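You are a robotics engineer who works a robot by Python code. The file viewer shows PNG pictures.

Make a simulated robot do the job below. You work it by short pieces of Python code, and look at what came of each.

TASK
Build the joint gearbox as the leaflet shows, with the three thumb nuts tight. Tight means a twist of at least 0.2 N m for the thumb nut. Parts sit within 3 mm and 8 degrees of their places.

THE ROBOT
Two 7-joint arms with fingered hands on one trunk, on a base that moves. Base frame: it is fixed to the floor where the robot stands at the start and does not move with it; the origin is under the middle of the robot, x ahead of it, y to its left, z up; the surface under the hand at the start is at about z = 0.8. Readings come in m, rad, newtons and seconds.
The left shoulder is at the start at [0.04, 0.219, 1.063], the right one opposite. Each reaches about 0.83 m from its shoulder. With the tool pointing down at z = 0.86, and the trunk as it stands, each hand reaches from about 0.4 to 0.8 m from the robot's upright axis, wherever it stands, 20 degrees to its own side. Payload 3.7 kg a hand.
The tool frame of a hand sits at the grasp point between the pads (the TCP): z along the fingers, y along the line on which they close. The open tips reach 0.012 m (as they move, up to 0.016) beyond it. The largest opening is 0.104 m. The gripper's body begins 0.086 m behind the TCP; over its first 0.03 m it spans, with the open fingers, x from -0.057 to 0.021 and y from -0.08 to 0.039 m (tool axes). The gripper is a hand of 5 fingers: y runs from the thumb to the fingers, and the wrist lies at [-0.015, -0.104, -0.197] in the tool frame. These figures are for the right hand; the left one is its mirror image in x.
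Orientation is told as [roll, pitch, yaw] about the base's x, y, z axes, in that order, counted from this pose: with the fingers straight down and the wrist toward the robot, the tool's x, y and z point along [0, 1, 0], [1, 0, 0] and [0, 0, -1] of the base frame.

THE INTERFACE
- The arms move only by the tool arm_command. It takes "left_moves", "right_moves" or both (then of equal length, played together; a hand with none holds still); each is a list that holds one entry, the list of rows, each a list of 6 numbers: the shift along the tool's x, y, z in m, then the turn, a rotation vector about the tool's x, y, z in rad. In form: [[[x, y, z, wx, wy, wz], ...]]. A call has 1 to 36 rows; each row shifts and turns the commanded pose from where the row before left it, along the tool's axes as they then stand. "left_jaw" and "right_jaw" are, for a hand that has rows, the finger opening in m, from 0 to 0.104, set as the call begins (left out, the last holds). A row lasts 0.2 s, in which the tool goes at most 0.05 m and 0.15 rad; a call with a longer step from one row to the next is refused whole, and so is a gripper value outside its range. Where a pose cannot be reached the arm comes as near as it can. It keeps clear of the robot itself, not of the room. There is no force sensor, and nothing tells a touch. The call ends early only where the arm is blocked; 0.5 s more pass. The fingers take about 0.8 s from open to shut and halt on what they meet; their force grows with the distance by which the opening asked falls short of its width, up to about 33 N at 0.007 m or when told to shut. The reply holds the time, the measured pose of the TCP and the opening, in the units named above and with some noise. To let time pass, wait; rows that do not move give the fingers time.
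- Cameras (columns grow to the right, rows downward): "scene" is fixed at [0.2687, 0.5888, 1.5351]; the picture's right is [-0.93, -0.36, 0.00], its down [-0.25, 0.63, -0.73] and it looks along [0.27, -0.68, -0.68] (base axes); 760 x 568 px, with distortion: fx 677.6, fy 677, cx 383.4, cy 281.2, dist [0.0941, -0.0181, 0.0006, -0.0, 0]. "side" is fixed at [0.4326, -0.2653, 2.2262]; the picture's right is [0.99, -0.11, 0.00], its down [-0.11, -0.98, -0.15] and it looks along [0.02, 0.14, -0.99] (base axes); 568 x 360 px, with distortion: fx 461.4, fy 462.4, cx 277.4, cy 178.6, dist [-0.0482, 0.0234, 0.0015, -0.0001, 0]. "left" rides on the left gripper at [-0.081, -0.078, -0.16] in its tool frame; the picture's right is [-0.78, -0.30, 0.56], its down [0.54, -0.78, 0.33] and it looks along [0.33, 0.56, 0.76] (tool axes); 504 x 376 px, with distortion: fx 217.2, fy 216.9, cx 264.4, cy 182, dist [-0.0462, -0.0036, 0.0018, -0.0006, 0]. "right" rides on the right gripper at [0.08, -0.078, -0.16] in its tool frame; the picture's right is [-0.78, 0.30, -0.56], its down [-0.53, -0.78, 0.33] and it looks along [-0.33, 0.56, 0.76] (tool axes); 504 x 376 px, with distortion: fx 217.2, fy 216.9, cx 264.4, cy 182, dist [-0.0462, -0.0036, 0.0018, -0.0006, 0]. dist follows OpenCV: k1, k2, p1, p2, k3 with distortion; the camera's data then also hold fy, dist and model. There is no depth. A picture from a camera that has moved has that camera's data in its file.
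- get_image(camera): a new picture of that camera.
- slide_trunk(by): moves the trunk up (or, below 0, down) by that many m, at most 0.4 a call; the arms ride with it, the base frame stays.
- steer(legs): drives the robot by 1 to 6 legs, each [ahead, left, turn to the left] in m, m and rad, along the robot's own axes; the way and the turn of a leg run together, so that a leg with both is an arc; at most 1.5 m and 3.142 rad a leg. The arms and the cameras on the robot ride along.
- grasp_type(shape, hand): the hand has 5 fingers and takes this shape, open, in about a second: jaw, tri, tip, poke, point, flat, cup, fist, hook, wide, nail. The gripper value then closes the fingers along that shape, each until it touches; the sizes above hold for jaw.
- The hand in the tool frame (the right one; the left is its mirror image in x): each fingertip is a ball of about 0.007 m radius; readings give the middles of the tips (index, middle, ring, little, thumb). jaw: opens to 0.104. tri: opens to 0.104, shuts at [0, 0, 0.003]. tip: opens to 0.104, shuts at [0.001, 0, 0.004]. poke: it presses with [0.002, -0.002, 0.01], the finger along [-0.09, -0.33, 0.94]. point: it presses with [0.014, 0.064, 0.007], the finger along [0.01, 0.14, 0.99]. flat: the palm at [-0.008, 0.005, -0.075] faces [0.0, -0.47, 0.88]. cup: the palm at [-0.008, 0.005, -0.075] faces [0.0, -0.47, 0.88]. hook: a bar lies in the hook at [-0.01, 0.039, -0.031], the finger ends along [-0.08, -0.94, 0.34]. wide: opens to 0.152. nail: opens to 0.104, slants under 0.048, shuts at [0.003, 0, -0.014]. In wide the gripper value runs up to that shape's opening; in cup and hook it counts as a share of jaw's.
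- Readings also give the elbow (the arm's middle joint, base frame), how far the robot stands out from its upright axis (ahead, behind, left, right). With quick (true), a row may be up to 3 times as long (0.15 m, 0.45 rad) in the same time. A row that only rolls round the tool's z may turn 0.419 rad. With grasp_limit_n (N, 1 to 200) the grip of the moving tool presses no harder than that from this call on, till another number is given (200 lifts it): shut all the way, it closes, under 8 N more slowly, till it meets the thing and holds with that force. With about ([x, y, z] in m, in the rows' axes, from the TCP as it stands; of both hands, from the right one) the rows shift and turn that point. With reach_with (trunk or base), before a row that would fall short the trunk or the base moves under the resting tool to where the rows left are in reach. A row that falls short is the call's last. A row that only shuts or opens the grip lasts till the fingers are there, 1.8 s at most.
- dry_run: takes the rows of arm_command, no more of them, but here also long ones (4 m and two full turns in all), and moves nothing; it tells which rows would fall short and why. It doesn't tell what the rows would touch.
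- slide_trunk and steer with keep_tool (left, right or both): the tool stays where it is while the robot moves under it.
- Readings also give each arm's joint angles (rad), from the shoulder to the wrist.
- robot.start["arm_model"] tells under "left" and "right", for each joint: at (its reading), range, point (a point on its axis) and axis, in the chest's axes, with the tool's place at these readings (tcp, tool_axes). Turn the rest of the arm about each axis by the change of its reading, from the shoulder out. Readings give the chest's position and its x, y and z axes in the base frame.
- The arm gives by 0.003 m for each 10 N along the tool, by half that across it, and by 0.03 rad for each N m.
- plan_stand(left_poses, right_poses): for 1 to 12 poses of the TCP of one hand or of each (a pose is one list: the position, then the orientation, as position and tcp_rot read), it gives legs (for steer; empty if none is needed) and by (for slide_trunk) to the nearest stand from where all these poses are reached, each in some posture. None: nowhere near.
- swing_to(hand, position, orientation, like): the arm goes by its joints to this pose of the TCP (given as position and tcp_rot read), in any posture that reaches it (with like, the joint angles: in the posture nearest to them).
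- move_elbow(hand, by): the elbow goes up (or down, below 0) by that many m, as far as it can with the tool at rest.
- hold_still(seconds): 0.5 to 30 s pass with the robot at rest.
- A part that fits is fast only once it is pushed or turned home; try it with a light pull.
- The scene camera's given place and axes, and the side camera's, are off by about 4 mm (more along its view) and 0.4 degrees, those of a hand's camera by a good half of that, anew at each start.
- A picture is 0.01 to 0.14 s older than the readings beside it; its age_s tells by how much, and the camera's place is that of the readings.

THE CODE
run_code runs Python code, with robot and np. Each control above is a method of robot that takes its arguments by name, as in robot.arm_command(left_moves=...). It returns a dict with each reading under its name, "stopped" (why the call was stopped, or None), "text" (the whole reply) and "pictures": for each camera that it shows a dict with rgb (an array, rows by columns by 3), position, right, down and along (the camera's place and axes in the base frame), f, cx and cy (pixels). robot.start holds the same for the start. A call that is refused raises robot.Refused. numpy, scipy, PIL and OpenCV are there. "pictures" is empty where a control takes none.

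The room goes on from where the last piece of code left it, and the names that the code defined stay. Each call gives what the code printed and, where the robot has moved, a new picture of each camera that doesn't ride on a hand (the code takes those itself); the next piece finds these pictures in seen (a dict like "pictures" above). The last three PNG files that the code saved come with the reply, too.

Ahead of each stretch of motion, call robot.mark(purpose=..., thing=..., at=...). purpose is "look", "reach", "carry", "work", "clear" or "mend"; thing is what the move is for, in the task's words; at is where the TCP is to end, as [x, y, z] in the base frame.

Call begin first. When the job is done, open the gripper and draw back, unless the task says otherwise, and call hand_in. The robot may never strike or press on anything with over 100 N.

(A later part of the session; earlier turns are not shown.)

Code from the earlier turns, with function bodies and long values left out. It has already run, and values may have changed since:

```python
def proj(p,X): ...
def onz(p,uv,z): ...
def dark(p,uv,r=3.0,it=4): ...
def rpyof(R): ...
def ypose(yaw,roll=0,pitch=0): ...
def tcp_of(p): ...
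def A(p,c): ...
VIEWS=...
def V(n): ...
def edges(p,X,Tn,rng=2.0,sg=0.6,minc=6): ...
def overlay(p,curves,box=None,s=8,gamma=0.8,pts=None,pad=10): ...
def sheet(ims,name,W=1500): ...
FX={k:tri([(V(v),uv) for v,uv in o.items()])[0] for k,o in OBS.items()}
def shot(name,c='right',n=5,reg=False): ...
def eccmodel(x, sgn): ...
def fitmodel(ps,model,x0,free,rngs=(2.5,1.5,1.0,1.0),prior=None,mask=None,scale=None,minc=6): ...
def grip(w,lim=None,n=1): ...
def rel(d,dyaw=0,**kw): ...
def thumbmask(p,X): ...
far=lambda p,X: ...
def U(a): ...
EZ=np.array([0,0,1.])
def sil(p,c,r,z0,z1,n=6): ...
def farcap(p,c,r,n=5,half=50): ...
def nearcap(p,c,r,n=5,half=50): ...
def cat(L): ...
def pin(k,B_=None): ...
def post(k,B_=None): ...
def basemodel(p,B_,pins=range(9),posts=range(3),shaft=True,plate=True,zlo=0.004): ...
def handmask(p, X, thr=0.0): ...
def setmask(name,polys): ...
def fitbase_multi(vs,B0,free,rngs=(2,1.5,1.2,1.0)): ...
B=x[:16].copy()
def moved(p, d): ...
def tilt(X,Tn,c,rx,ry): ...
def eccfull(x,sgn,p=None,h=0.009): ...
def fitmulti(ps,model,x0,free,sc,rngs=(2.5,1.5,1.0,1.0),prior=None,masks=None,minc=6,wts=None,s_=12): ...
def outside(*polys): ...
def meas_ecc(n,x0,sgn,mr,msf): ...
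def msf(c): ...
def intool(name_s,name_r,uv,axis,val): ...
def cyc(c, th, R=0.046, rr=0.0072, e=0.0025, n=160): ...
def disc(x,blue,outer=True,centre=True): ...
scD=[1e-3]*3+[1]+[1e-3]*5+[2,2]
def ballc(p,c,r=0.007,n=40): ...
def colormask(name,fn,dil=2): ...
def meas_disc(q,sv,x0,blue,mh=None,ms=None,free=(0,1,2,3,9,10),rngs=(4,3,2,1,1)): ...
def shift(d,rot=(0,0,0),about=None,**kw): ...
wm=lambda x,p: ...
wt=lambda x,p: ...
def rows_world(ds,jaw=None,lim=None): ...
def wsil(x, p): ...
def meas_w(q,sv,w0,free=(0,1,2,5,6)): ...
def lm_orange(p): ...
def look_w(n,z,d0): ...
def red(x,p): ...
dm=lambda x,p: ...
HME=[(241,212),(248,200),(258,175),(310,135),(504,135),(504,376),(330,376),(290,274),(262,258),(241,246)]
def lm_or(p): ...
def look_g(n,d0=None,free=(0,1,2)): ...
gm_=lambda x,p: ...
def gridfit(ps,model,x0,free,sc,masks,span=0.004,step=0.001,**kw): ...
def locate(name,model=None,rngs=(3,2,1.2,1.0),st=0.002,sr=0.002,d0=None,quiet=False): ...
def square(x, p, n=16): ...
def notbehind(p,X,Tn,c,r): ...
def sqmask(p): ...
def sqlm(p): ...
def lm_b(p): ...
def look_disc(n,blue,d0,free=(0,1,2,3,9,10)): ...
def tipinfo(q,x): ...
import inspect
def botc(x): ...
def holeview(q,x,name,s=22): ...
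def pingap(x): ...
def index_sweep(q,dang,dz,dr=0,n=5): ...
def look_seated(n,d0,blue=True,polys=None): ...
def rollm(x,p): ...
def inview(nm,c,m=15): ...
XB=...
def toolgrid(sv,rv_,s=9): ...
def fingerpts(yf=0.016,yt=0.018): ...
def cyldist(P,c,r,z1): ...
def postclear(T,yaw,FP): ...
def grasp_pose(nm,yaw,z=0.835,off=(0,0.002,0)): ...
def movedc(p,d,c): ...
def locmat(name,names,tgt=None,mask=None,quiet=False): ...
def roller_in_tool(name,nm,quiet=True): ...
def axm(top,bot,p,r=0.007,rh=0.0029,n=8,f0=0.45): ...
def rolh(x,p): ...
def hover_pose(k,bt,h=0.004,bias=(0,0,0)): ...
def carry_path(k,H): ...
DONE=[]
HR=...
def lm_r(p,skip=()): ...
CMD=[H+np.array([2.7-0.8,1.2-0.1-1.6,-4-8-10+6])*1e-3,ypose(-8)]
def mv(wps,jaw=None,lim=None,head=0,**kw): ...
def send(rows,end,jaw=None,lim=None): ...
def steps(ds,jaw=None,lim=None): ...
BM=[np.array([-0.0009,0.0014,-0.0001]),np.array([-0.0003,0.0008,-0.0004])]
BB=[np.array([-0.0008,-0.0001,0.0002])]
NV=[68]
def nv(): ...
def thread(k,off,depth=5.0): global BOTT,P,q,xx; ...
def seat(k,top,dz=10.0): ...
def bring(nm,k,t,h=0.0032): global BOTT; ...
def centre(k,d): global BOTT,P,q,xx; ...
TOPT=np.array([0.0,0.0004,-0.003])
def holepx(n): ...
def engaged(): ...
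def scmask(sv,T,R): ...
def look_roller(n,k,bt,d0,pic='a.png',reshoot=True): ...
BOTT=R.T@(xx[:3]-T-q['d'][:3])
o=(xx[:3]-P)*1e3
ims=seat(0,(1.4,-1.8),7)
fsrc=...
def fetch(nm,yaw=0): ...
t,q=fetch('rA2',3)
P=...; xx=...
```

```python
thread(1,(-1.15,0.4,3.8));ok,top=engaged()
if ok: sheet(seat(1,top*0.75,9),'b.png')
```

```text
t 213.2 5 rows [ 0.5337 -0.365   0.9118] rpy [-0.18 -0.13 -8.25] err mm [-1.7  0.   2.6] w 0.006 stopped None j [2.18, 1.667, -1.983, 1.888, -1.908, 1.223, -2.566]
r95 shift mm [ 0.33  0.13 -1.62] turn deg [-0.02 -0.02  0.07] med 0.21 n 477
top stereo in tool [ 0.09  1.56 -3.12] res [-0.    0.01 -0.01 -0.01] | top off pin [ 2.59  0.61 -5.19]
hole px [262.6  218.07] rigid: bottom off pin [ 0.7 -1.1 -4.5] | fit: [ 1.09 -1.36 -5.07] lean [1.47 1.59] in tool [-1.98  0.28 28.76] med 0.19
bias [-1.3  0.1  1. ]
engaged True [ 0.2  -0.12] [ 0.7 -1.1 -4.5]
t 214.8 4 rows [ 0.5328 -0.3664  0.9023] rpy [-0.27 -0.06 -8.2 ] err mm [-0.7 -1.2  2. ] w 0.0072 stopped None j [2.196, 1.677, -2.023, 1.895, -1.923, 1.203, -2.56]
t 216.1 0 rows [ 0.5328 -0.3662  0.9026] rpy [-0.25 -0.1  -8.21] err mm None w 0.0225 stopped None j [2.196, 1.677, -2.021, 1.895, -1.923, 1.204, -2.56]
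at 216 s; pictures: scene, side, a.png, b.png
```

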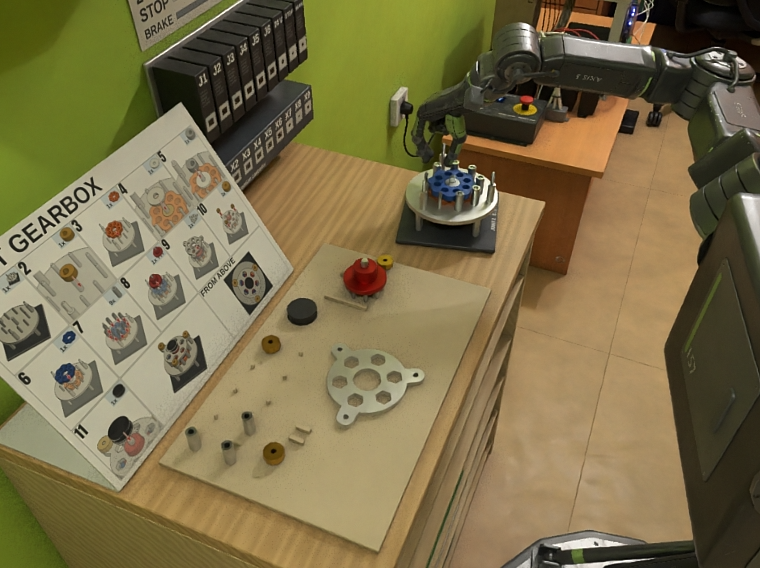

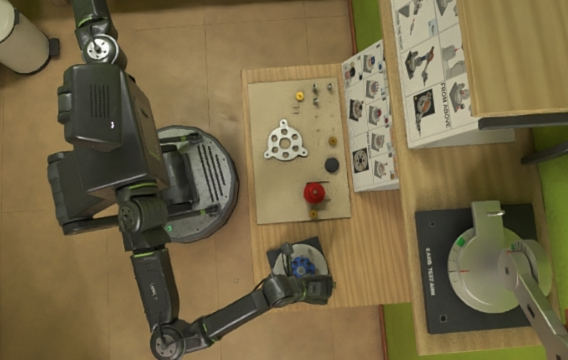

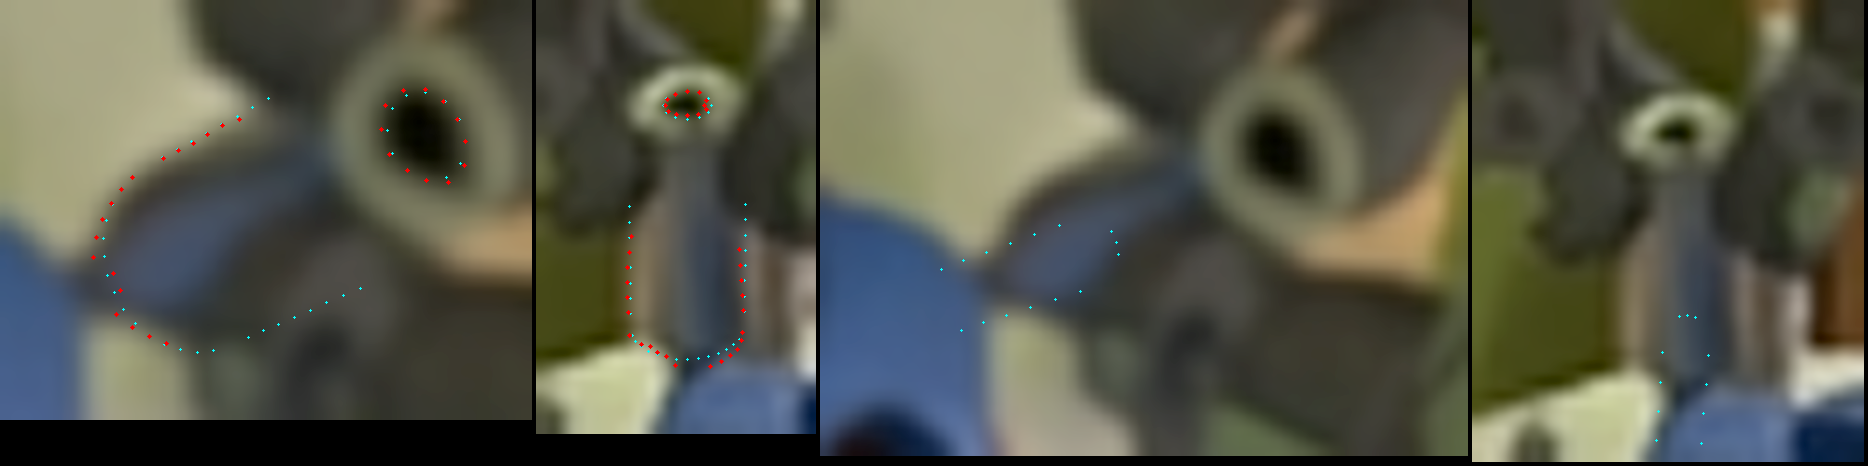

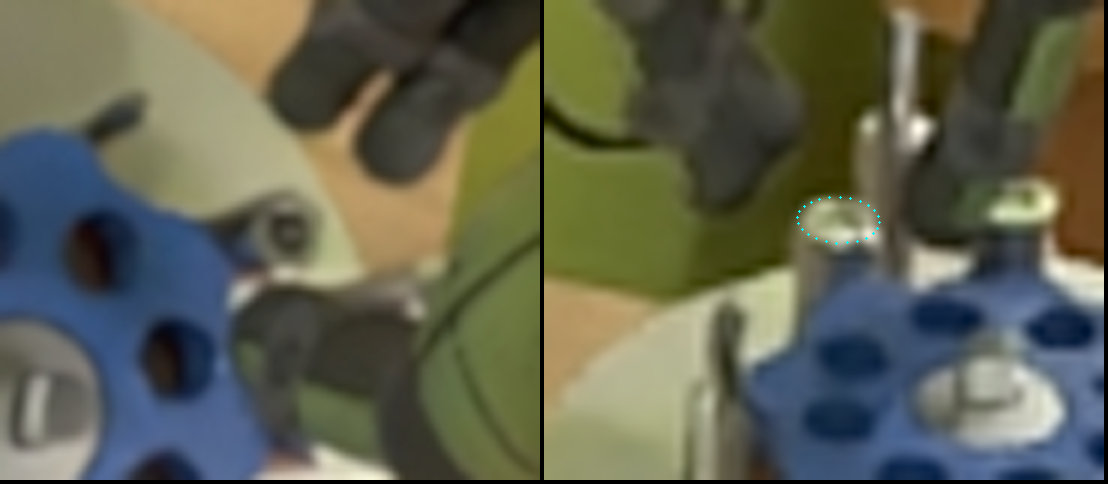

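```python
t,q=fetch('rA1',10)
if np.abs(t-TOPT)[:2].max()<0.0025: xx,q,P=bring('rA1',2,t)
```

```text
t 220.8 18 rows [0.6543 0.2193 0.8356] rpy [-0.18  0.07  9.69] err mm [-1.9 -0.7 -0.4] w 0.0225 stopped None j [1.67, -0.017, -1.894, 0.988, -1.916, 1.045, -1.948]
rA1 moved [-0.8  0.3  0. ] top in tool [ 1.3  0.6 -4.1] cam shift [ 0.5  2.2 -1.6]
bias [-1.4  1.5 -2. ] off [ 1.3  0.2 -1.1]
t 221.7 2 rows [0.6564 0.2206 0.8359] rpy [-0.23  0.04  9.68] err mm [ 0.2 -0.5 -0.2] w 0.0062 stopped None j [1.669, -0.023, -1.892, 0.976, -1.913, 1.044, -1.955]
[[9.0, 10.7, 4.0], [-7.9, 9.0, 5.1], [-0.4, -13.6, 3.5]]
t 226.4 18 rows [ 0.5444 -0.3354  0.9169] rpy [-0.2  -0.18 -8.08] err mm [-0.2 -0.6  0.3] w 0.0076 stopped None j [2.119, 1.588, -1.934, 1.913, -1.916, 1.232, -2.464]
r99 shift mm [ 0.49  0.7  -1.1 ] turn deg [-0.04 -0.06  0.04] med 0.25 n 463
top stereo in tool [ 0.45  0.85 -5.13] res [ 0. -0.  0.  0.] | top off pin [2.87 1.39 2.46]
hole px [263.3  218.06] rigid: bottom off pin [ 1.7  -0.83  2.01] | fit: [2.05 1.57 2.35] lean [ 0.69 -0.76] in tool [ 0.62 -0.09 26.98] med 0.17
bias [ 0.3  0.1 -0.8]
at 226 s; pictures: scene, side, a.png
```

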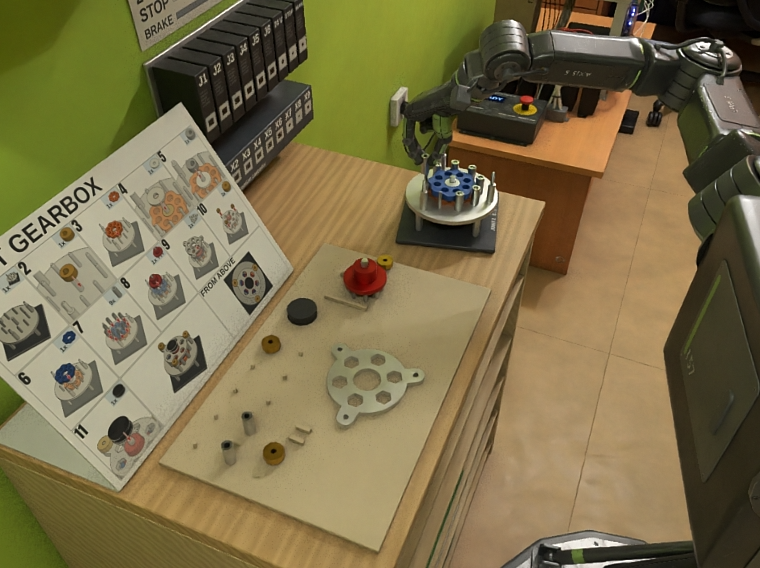

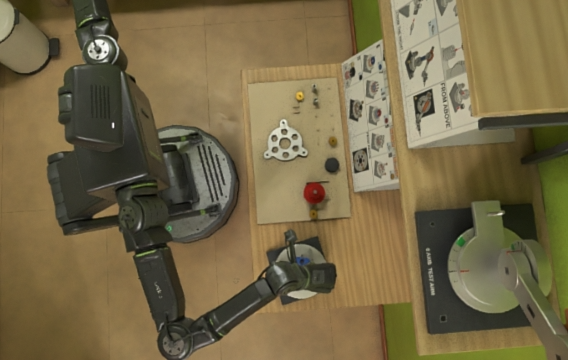

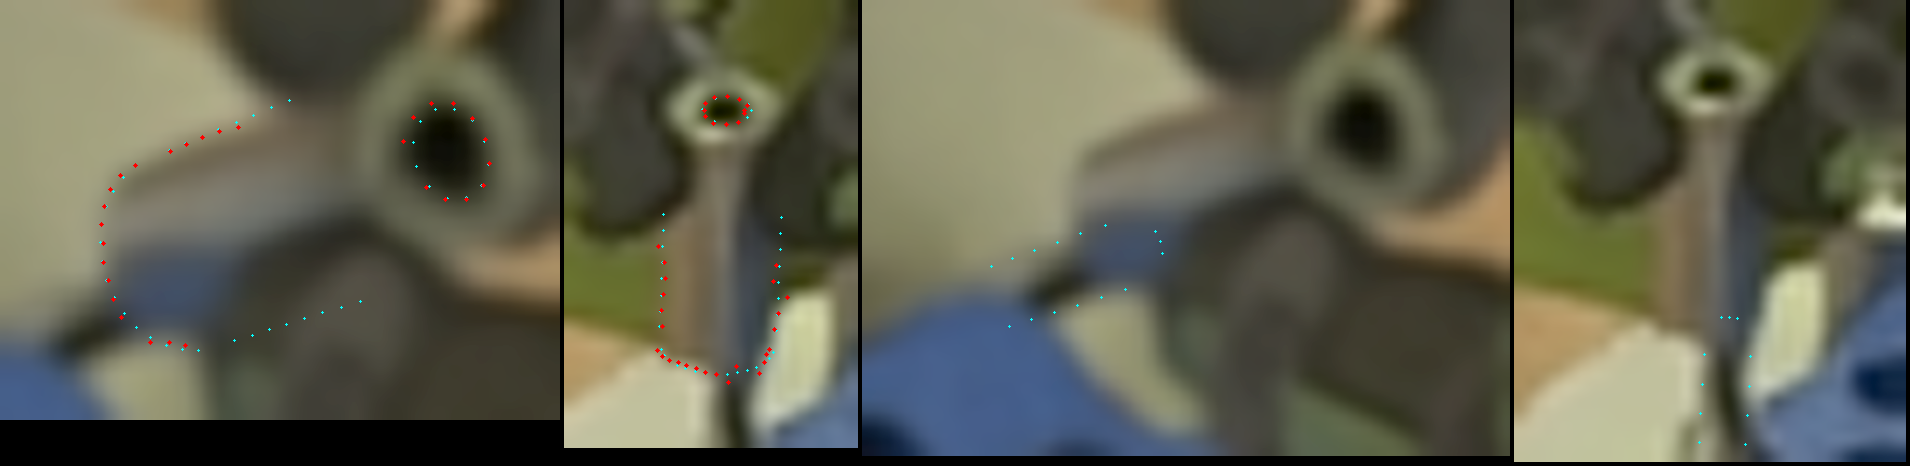

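```python
def place(k,dz=9):
    global ok,top
    o=(xx[:3]-P)*1e3
    if np.hypot(*o[:2])>1.5 or (np.hypot(*o[:2])>0.9 and o[2]<2.5):
        centre(k,(-0.88*o[0],-0.88*o[1],-max(0.3,o[2]-2.0)));o=(xx[:3]-P)*1e3
        if np.hypot(*o[:2])>1.1: print('still off');return
    thread(k,(o[0]*0.85,o[1]*0.85,o[2]));ok,top=engaged()
    if ok: sheet(seat(k,np.clip(top*0.75,-2,2),dz-(28.3-BOTT[2]*1e3)),'b.png')
place(2)
```

```text
t 227.1 1 rows [ 0.5422 -0.3366  0.9171] rpy [-0.22 -0.18 -8.17] err mm [-0.6 -0.4  0.9] w 0.0076 stopped None j [2.121, 1.595, -1.93, 1.918, -1.916, 1.236, -2.466]
r100 shift mm [ 0.64  0.89 -1.17] turn deg [-0.   -0.06  0.04] med 0.24 n 460
top stereo in tool [ 0.62  0.61 -5.55] res [-0.02  0.05 -0.09 -0.06] | top off pin [0.56 0.55 3.03]
hole px [263.32 218.04] rigid: bottom off pin [-0.05  0.51  2.5 ] | fit: [0.02 0.67 2.46] lean [ 0.61 -0.64] in tool [ 0.79 -0.05 27.01] med 0.2
bias [ 0.   0.5 -0.3]
t 228.3 5 rows [ 0.5416 -0.3368  0.9103] rpy [-0.21 -0.1  -8.07] err mm [-1.1 -0.1  1.5] w 0.0068 stopped None j [2.108, 1.602, -1.936, 1.922, -1.925, 1.22, -2.464]
r101 shift mm [ 0.67  0.53 -0.46] turn deg [-0.   -0.08  0.  ] med 0.24 n 438
top stereo in tool [ 1.26  0.46 -6.07] res [ 0.11 -0.25  0.45  0.28] | top off pin [-0.01  0.63 -2.58]
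hole px [262.86 218.02] rigid: bottom off pin [-0.53  0.1  -3.66] | fit: [-0.34 -0.43 -2.13] lean [0.03 1.2 ] in tool [ 0.28  0.22 25.49] med 0.18
bias [-0.5  0.4  1. ]
engaged True [-0.46 -0.03] [-0.5  0.1 -3.7]
t 229.3 4 rows [ 0.5437 -0.3375  0.9028] rpy [-0.27 -0.13 -8.11] err mm [ 0.7 -0.2  1.7] w 0.0068 stopped None j [2.091, 1.606, -1.944, 1.922, -1.936, 1.197, -2.457]
t 230.6 0 rows [ 0.5415 -0.3381  0.9021] rpy [-0.2  -0.15 -8.19] err mm None w 0.0234 stopped None j [2.091, 1.606, -1.946, 1.922, -1.937, 1.196, -2.457]
at 231 s; pictures: scene, side, a.png, b.png
```

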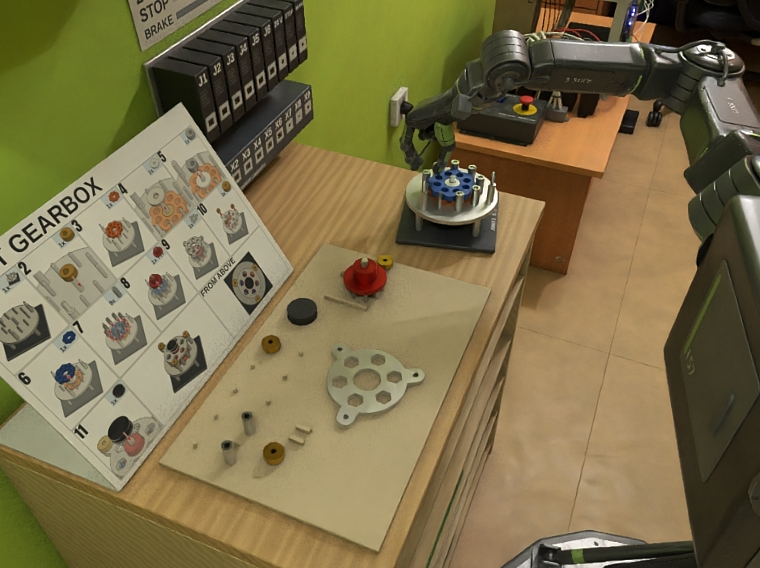

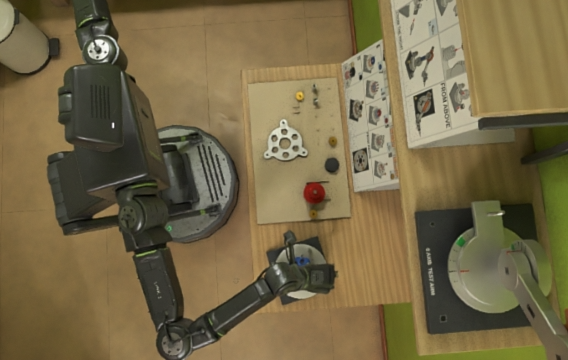

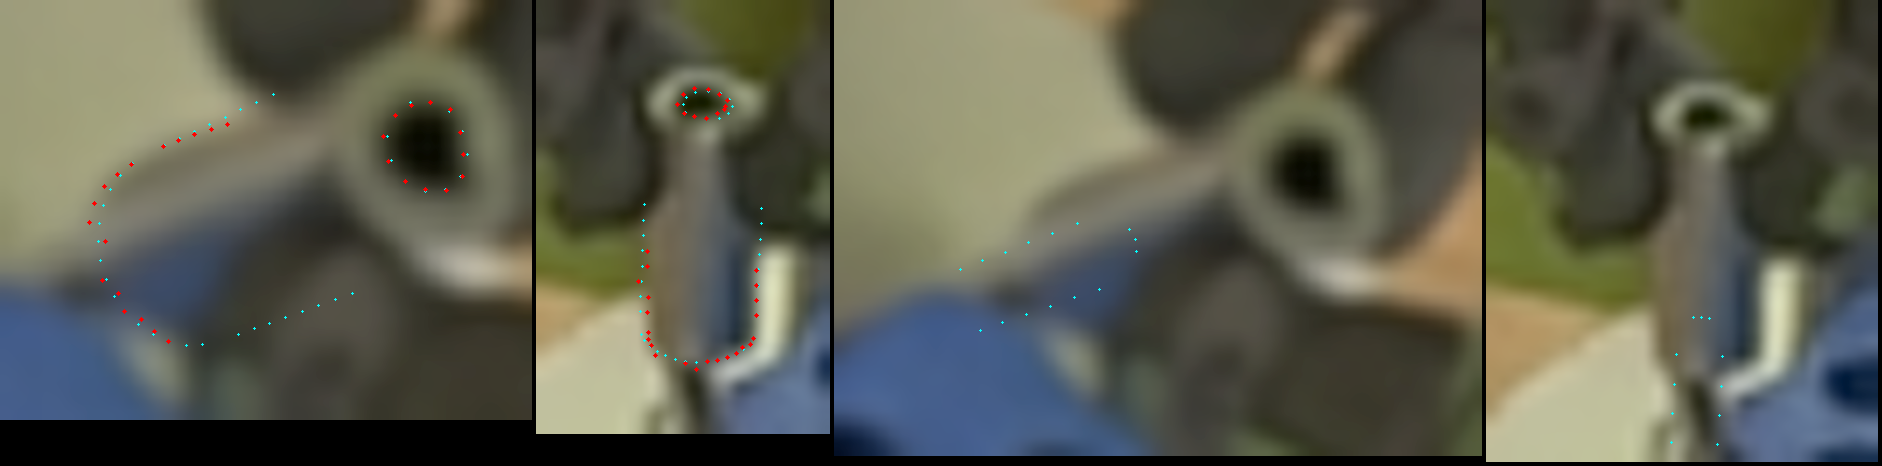

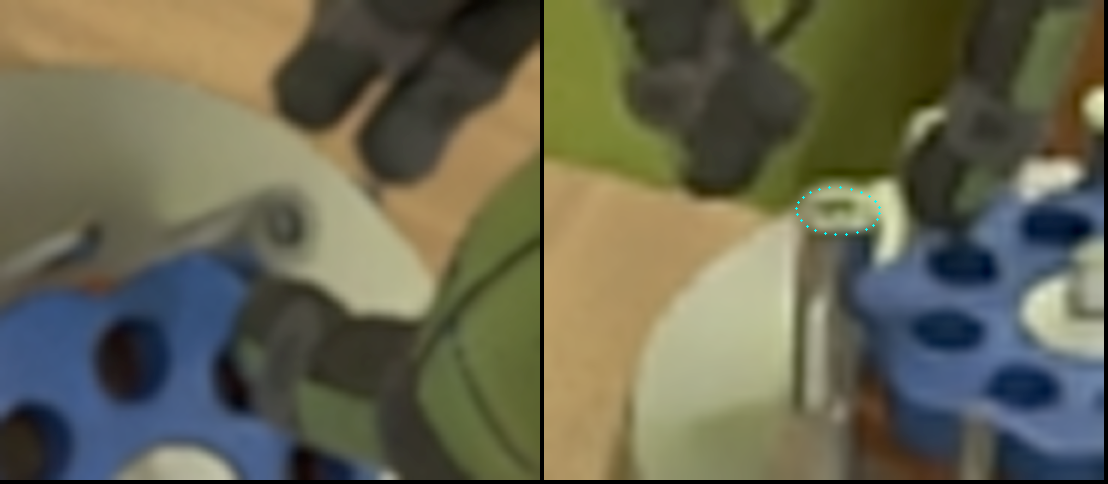

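```python
exec(inspect.getsource(thread).replace('depth=5.0','depth=5.8'))
t,q=fetch('rB1',5)
if np.abs(t-TOPT)[:2].max()<0.0025: xx,q,P=bring('rB1',3,t,h=0.0038)
```

```text
t 235.4 18 rows [0.6061 0.2211 0.8373] rpy [-0.16 -0.19  4.94] err mm [-0.1 -0.6  0.6] w 0.0234 stopped None j [1.719, 0.012, -1.902, 1.229, -1.984, 1.173, -1.672]
rB1 moved [0.1 0.3 0.1] top in tool [ 0.1  1.  -2.3] cam shift [-1.5  3.1 -1.5]
bias [-1.5  2.5 -0.8] off [0.1 0.6 0.7]
t 236.7 0 rows [0.6061 0.2211 0.837 ] rpy [-0.18 -0.15  4.95] err mm None w 0.0066 stopped None j [1.717, 0.012, -1.902, 1.229, -1.984, 1.173, -1.672]
[[9.0, 9.6, 4.5], [-8.9, 8.5, 4.2], [0.0, -11.2, 3.3]]
t 241.0 17 rows [ 0.5312 -0.3053  0.9194] rpy [-0.16 -0.31 -8.04] err mm [-1.4  0.1 -0.1] w 0.0059 stopped None j [2.096, 1.578, -1.894, 2.012, -1.936, 1.283, -2.363]
r105 shift mm [0.38 0.28 0.9 ] turn deg [0.04 0.03 0.06] med 0.21 n 364
top stereo in tool [-0.31  2.65 -2.62] res [ 0.1  -0.2   0.35  0.22] | top off pin [2.77 0.82 4.48]
hole px [262.89 217.49] rigid: bottom off pin [ 0.   -0.38  4.72] | fit: [1.71 0.43 4.73] lean [1.21 0.38] in tool [-0.76  1.47 29.12] med 0.2
bias [-1.   0.3  0.8]
at 241 s; pictures: scene, side, a.png
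```

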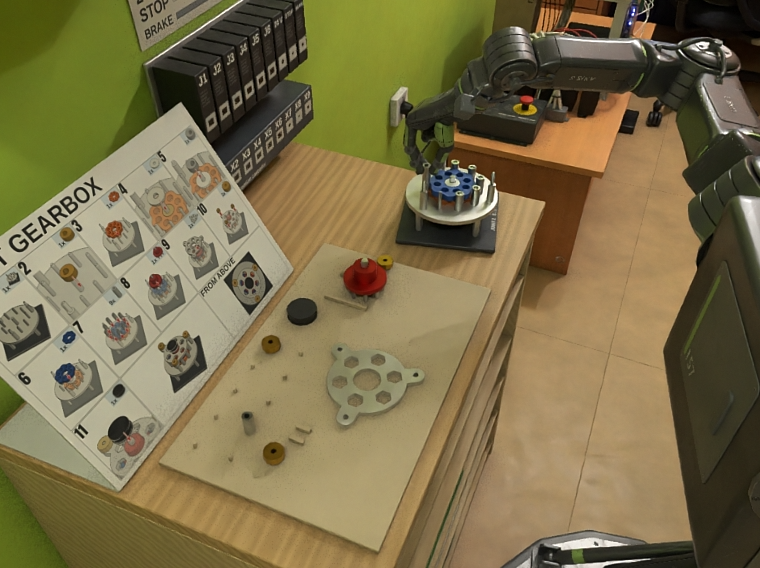

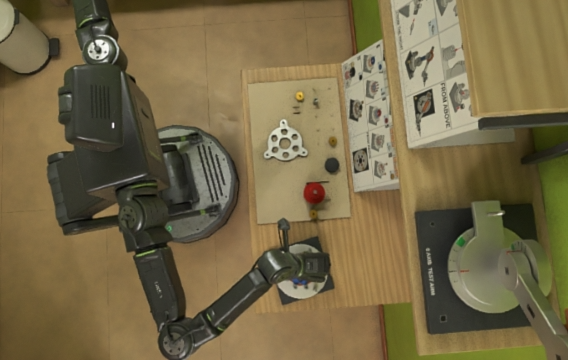

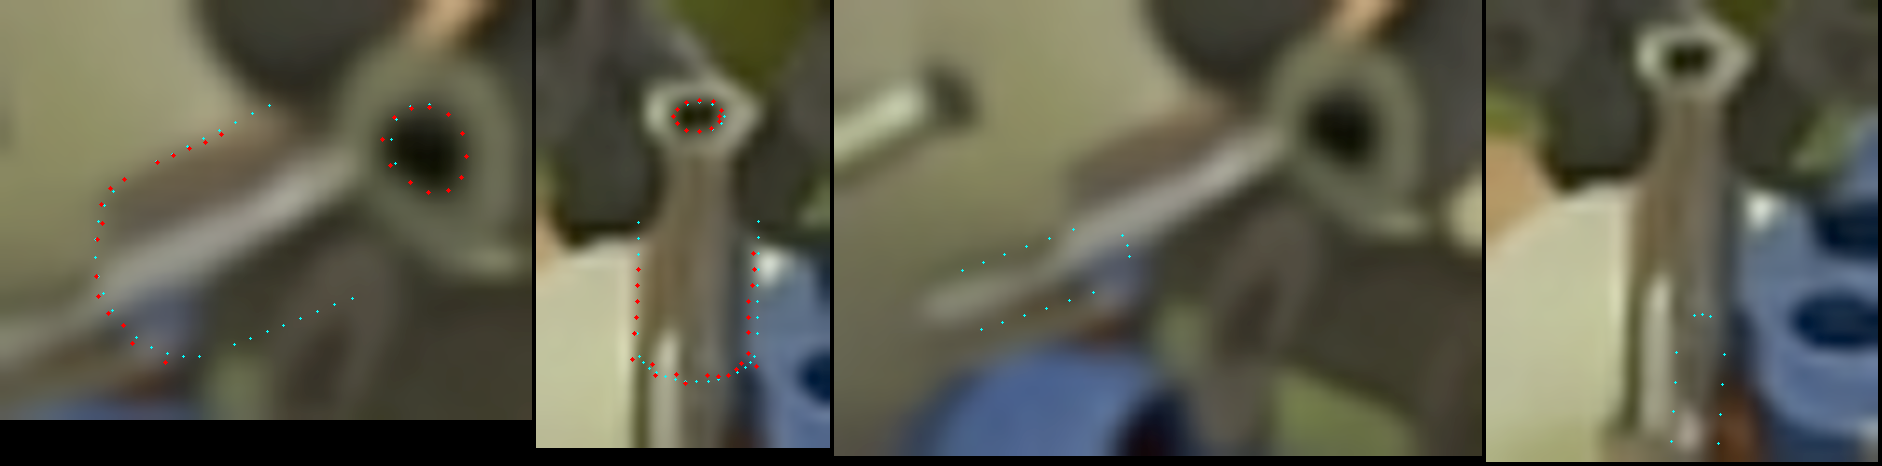

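```python
place(3)
```

```text
t 241.8 1 rows [ 0.5302 -0.3053  0.9173] rpy [-0.13 -0.27 -7.99] err mm [-0.9  0.4  0.5] w 0.0059 stopped None j [2.089, 1.583, -1.897, 2.021, -1.943, 1.276, -2.358]
r106 shift mm [ 0.18  0.55 -0.74] turn deg [-0.01  0.02  0.03] med 0.22 n 352
top stereo in tool [ 0.54  1.74 -4.18] res [ 0.02 -0.04  0.07  0.05] | top off pin [0.78 2.03 2.29]
hole px [262.91 217.4 ] rigid: bottom off pin [0.48 0.69 0.99] | fit: [0.59 0.75 1.75] lean [0.74 0.74] in tool [-0.68  1.58 28.36] med 0.18
bias [-0.7  1.  -0.2]
t 243.2 5 rows [ 0.5288 -0.3056  0.9113] rpy [-0.14 -0.27 -7.97] err mm [-1.7  0.7  2. ] w 0.0055 stopped None j [2.075, 1.593, -1.904, 2.028, -1.957, 1.257, -2.353]
r107 shift mm [ 0.28  0.13 -2.25] turn deg [0.   0.01 0.03] med 0.18 n 309
top stereo in tool [ 0.83  1.39 -4.52] res [-0.03  0.06 -0.11 -0.07] | top off pin [-0.81  1.65 -4.97]
hole px [262.78 217.39] rigid: bottom off pin [-0.69  0.02 -5.85] | fit: [-0.23 -0.32 -5.35] lean [-0.12  1.77] in tool [-0.95  2.08 27.86] med 0.18
bias [-1.5  0.9 -0.3]
engaged True [-0.13 -0.  ] [-0.7  0.  -5.8]
t 244.3 4 rows [ 0.5297 -0.3053  0.9035] rpy [-0.22 -0.44 -7.91] err mm [-1.1  2.1  3.3] w 0.0048 stopped None j [2.058, 1.593, -1.911, 2.026, -1.972, 1.234, -2.344]
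t 245.8 0 rows [ 0.5288 -0.3071  0.9   ] rpy [-0.19 -0.21 -8.04] err mm None w 0.0217 stopped None j [2.056, 1.597, -1.915, 2.03, -1.974, 1.232, -2.342]
at 246 s; pictures: scene, side, a.png, b.png
```

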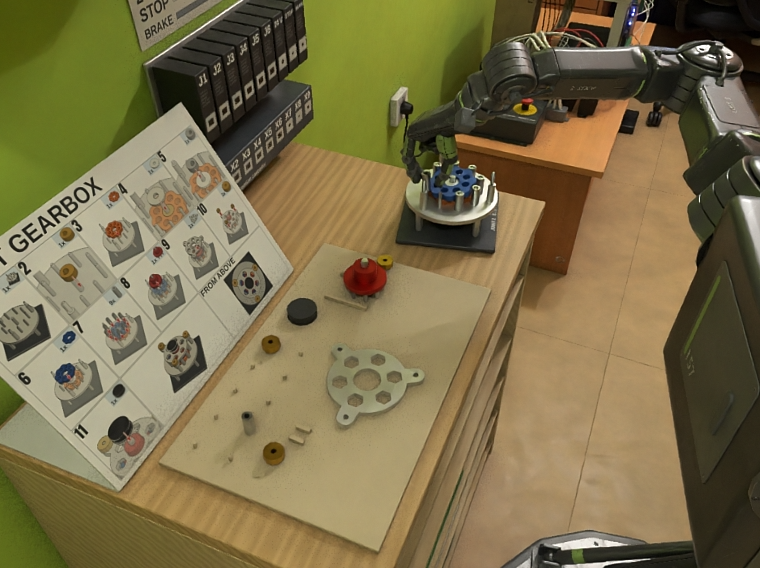

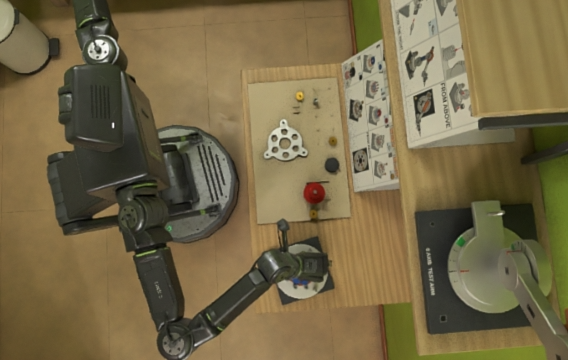

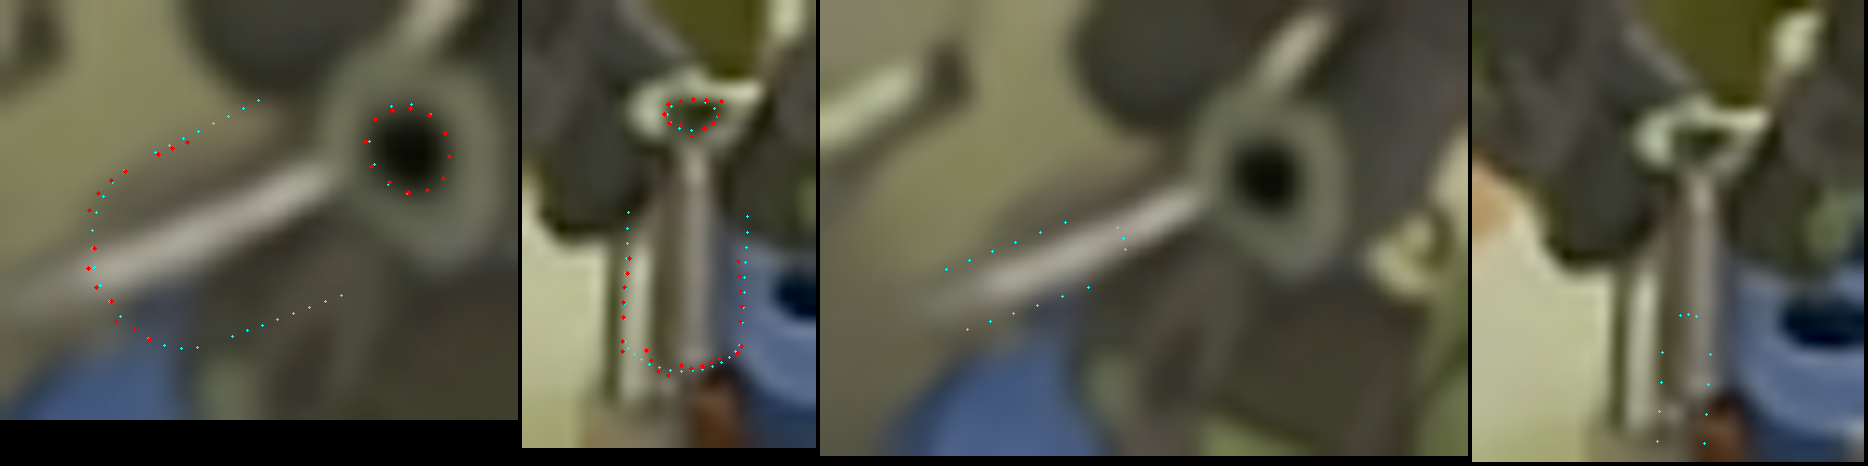

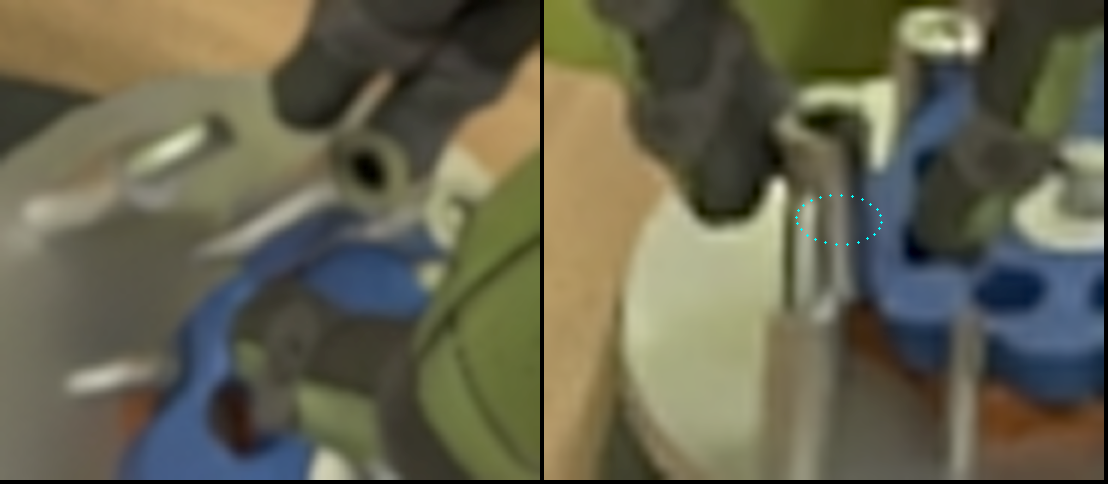

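```python
n=str(NV[0]);DONE.remove(3)
setmask('r'+n,[HR,HME]);T,R=tcp_of(VIEWS['r'+n][0]);q=locate('r'+n,lambda p:lm_r(p,skip=(3,)),rngs=(4,3,2,1.2,1),d0=CMD[0]+BB[-1]-T);sv=V('s'+n)
Tt=T+q['d'][:3];print('TCP off pin',np.round((Tt-pin(3))*1e3,1),'bias',np.round((Tt-CMD[0])*1e3,1))
uh=dark(q,np.array([266.2,213.3]),3.8,6);print(uh,[np.round((onz(q,uh,B[2]+z)-pin(3))*1e3,1) for z in (0.052,0.054,0.056)])
top=onz(q,uh,B[2]+0.055);bot=pin(3)+EZ*0.0235
xx,m,ims=fitmulti([q,sv],rolh,np.r_[bot,(top-bot)[:2]],(0,1,2,3,4),[1e-3]*5,rngs=(1.5,1,1),masks=[outside([(243,240),(246,232),(255,230),(264,236),(264,260)]),None],minc=5,s_=14)
print(np.round((xx[:3]-pin(3))*1e3,1),np.round(xx[3:]*1e3,1))
ims.append(overlay(q,[disc(XB,True)[0]],(215,180,300,270),9));ims.append(overlay(sv,[disc(XB,True)[0]],(405,150,470,215),12))
sheet(ims,'a.png',1900)
```

```text
r108 shift mm [0.62 1.23 0.45] turn deg [ 0.1  -0.04  0.02] med 0.28 n 207
TCP off pin [-2.   0.6 43.4] bias [-1.4  1.6  0.3]
[265.8001 212.7922] [array([ 2.9,  1.4, 52. ]), array([ 2. ,  2.6, 54. ]), array([ 1. ,  3.8, 56. ])]
[ 1.2 -2.2 18.2] [2.6 2.1]
at 246 s; pictures: a.png
```

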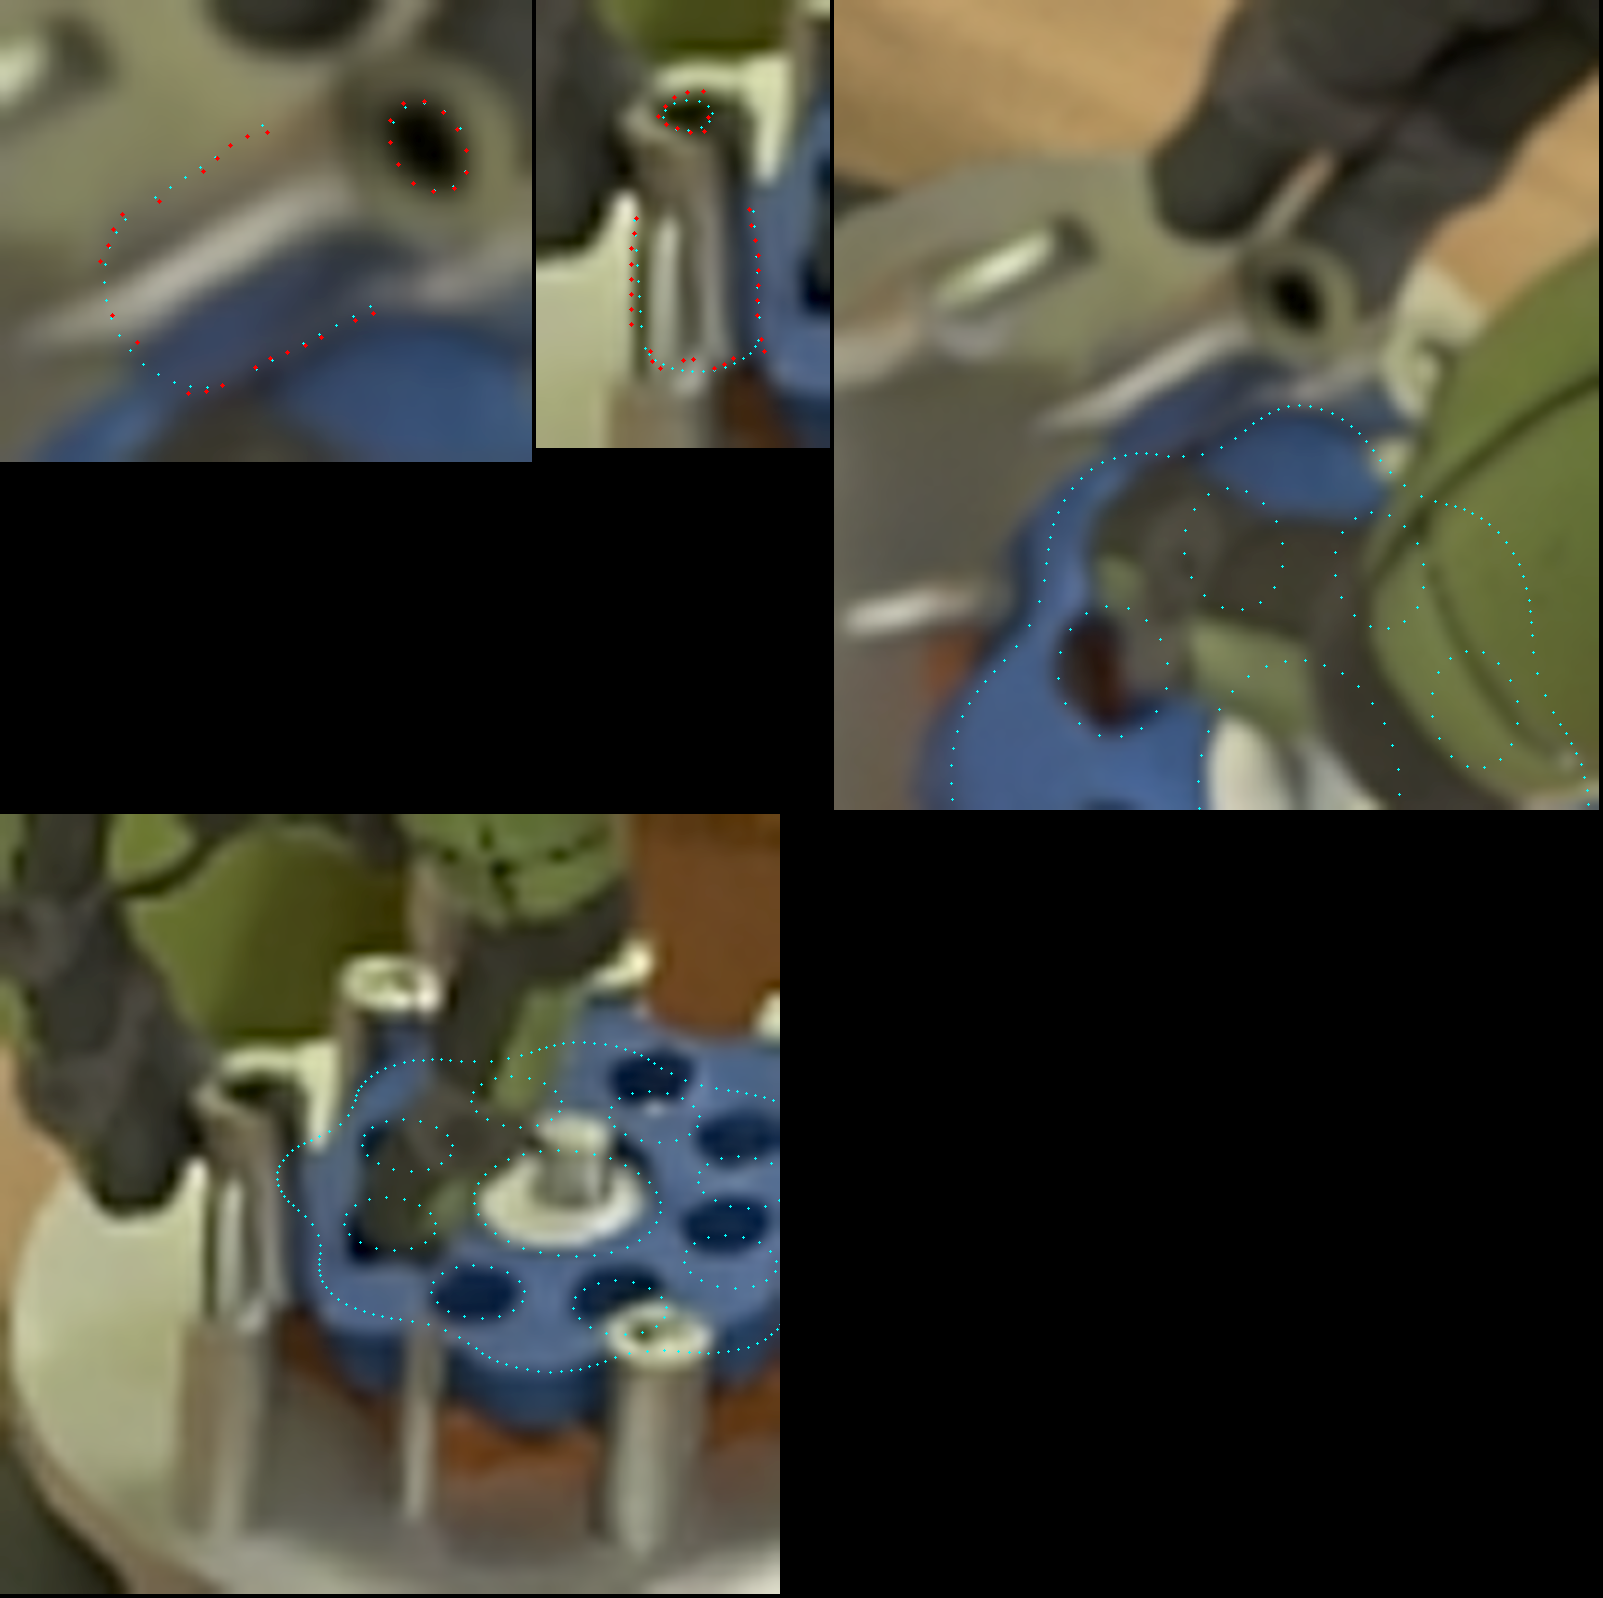

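```python
T0=XB.copy();best=[]
ms=outside([(428,140),(450,140),(450,165),(447,178),(441,189),(432,189),(433,175)])
mh=outside([(244,240),(246,231),(256,229),(265,236),(277,238),(290,215),(504,215),(504,376),(330,376),(290,280),(258,262)])
def score(p,xx,m):
    X,Tn=disc(xx,True);e,nr,ok,pk=edges(p,X,Tn,0.8);ok&=m(proj(p,X));return np.minimum(pk,40)[ok].sum()
for tl in (6,9,12):
  for az in (15,30,45,60):
    x0=XB.copy();x0[9]=-tl*np.sin(np.radians(az));x0[10]=tl*np.cos(np.radians(az));x0[2]+=0.002
    xx,m,_=fitmulti([q,sv],lambda x,p:disc(x,True),x0,(0,1,2,3,9,10),scD,s_=2,rngs=(3,2,1,1),masks=[mh,ms])
    best.append((score(q,xx,mh)+score(sv,xx,ms),xx))
best.sort(key=lambda a:-a[0]);print([round(b[0]) for b in best])
XT,ims=meas_disc(q,sv,best[0][1],True,mh=mh,ms=ms,rngs=(1,1))
print(pingap(XT))
Xo=disc(XT,True,centre=False)[0][128:]
for k in range(9):
    i=np.linalg.norm((Xo-pin(k))[:,:2],axis=1).argmin();print(k,round((Xo[i,2]-B[2])*1e3,1),end='; ')
shot('d108','side')
sheet([overlay(q,[disc(XT,True)[0]],(205,180,310,330),6),overlay(sv,[],(405,140,505,220),12),overlay(sv,[disc(XT,True)[0]],(405,140,505,220),9)],'a.png',1900)
```

```text
[12542, 12486, 12459, 12454, 12419, 12417, 12412, 12389, 12380, 12347, 12337, 12324]
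disc off mm [ 0.64  0.61 26.69] yaw off -0.78 tilt [-5.6  8.1] med 0.18
[np.float64(6.0), np.float64(5.4), np.float64(5.0), np.float64(4.6), np.float64(4.3), np.float64(4.9), np.float64(6.4), np.float64(6.9), np.float64(6.6)]
0 29.5; 1 24.9; 2 21.1; 3 20.3; 4 22.5; 5 26.6; 6 30.4; 7 33.1; 8 32.9;
at 246 s; pictures: a.png
```

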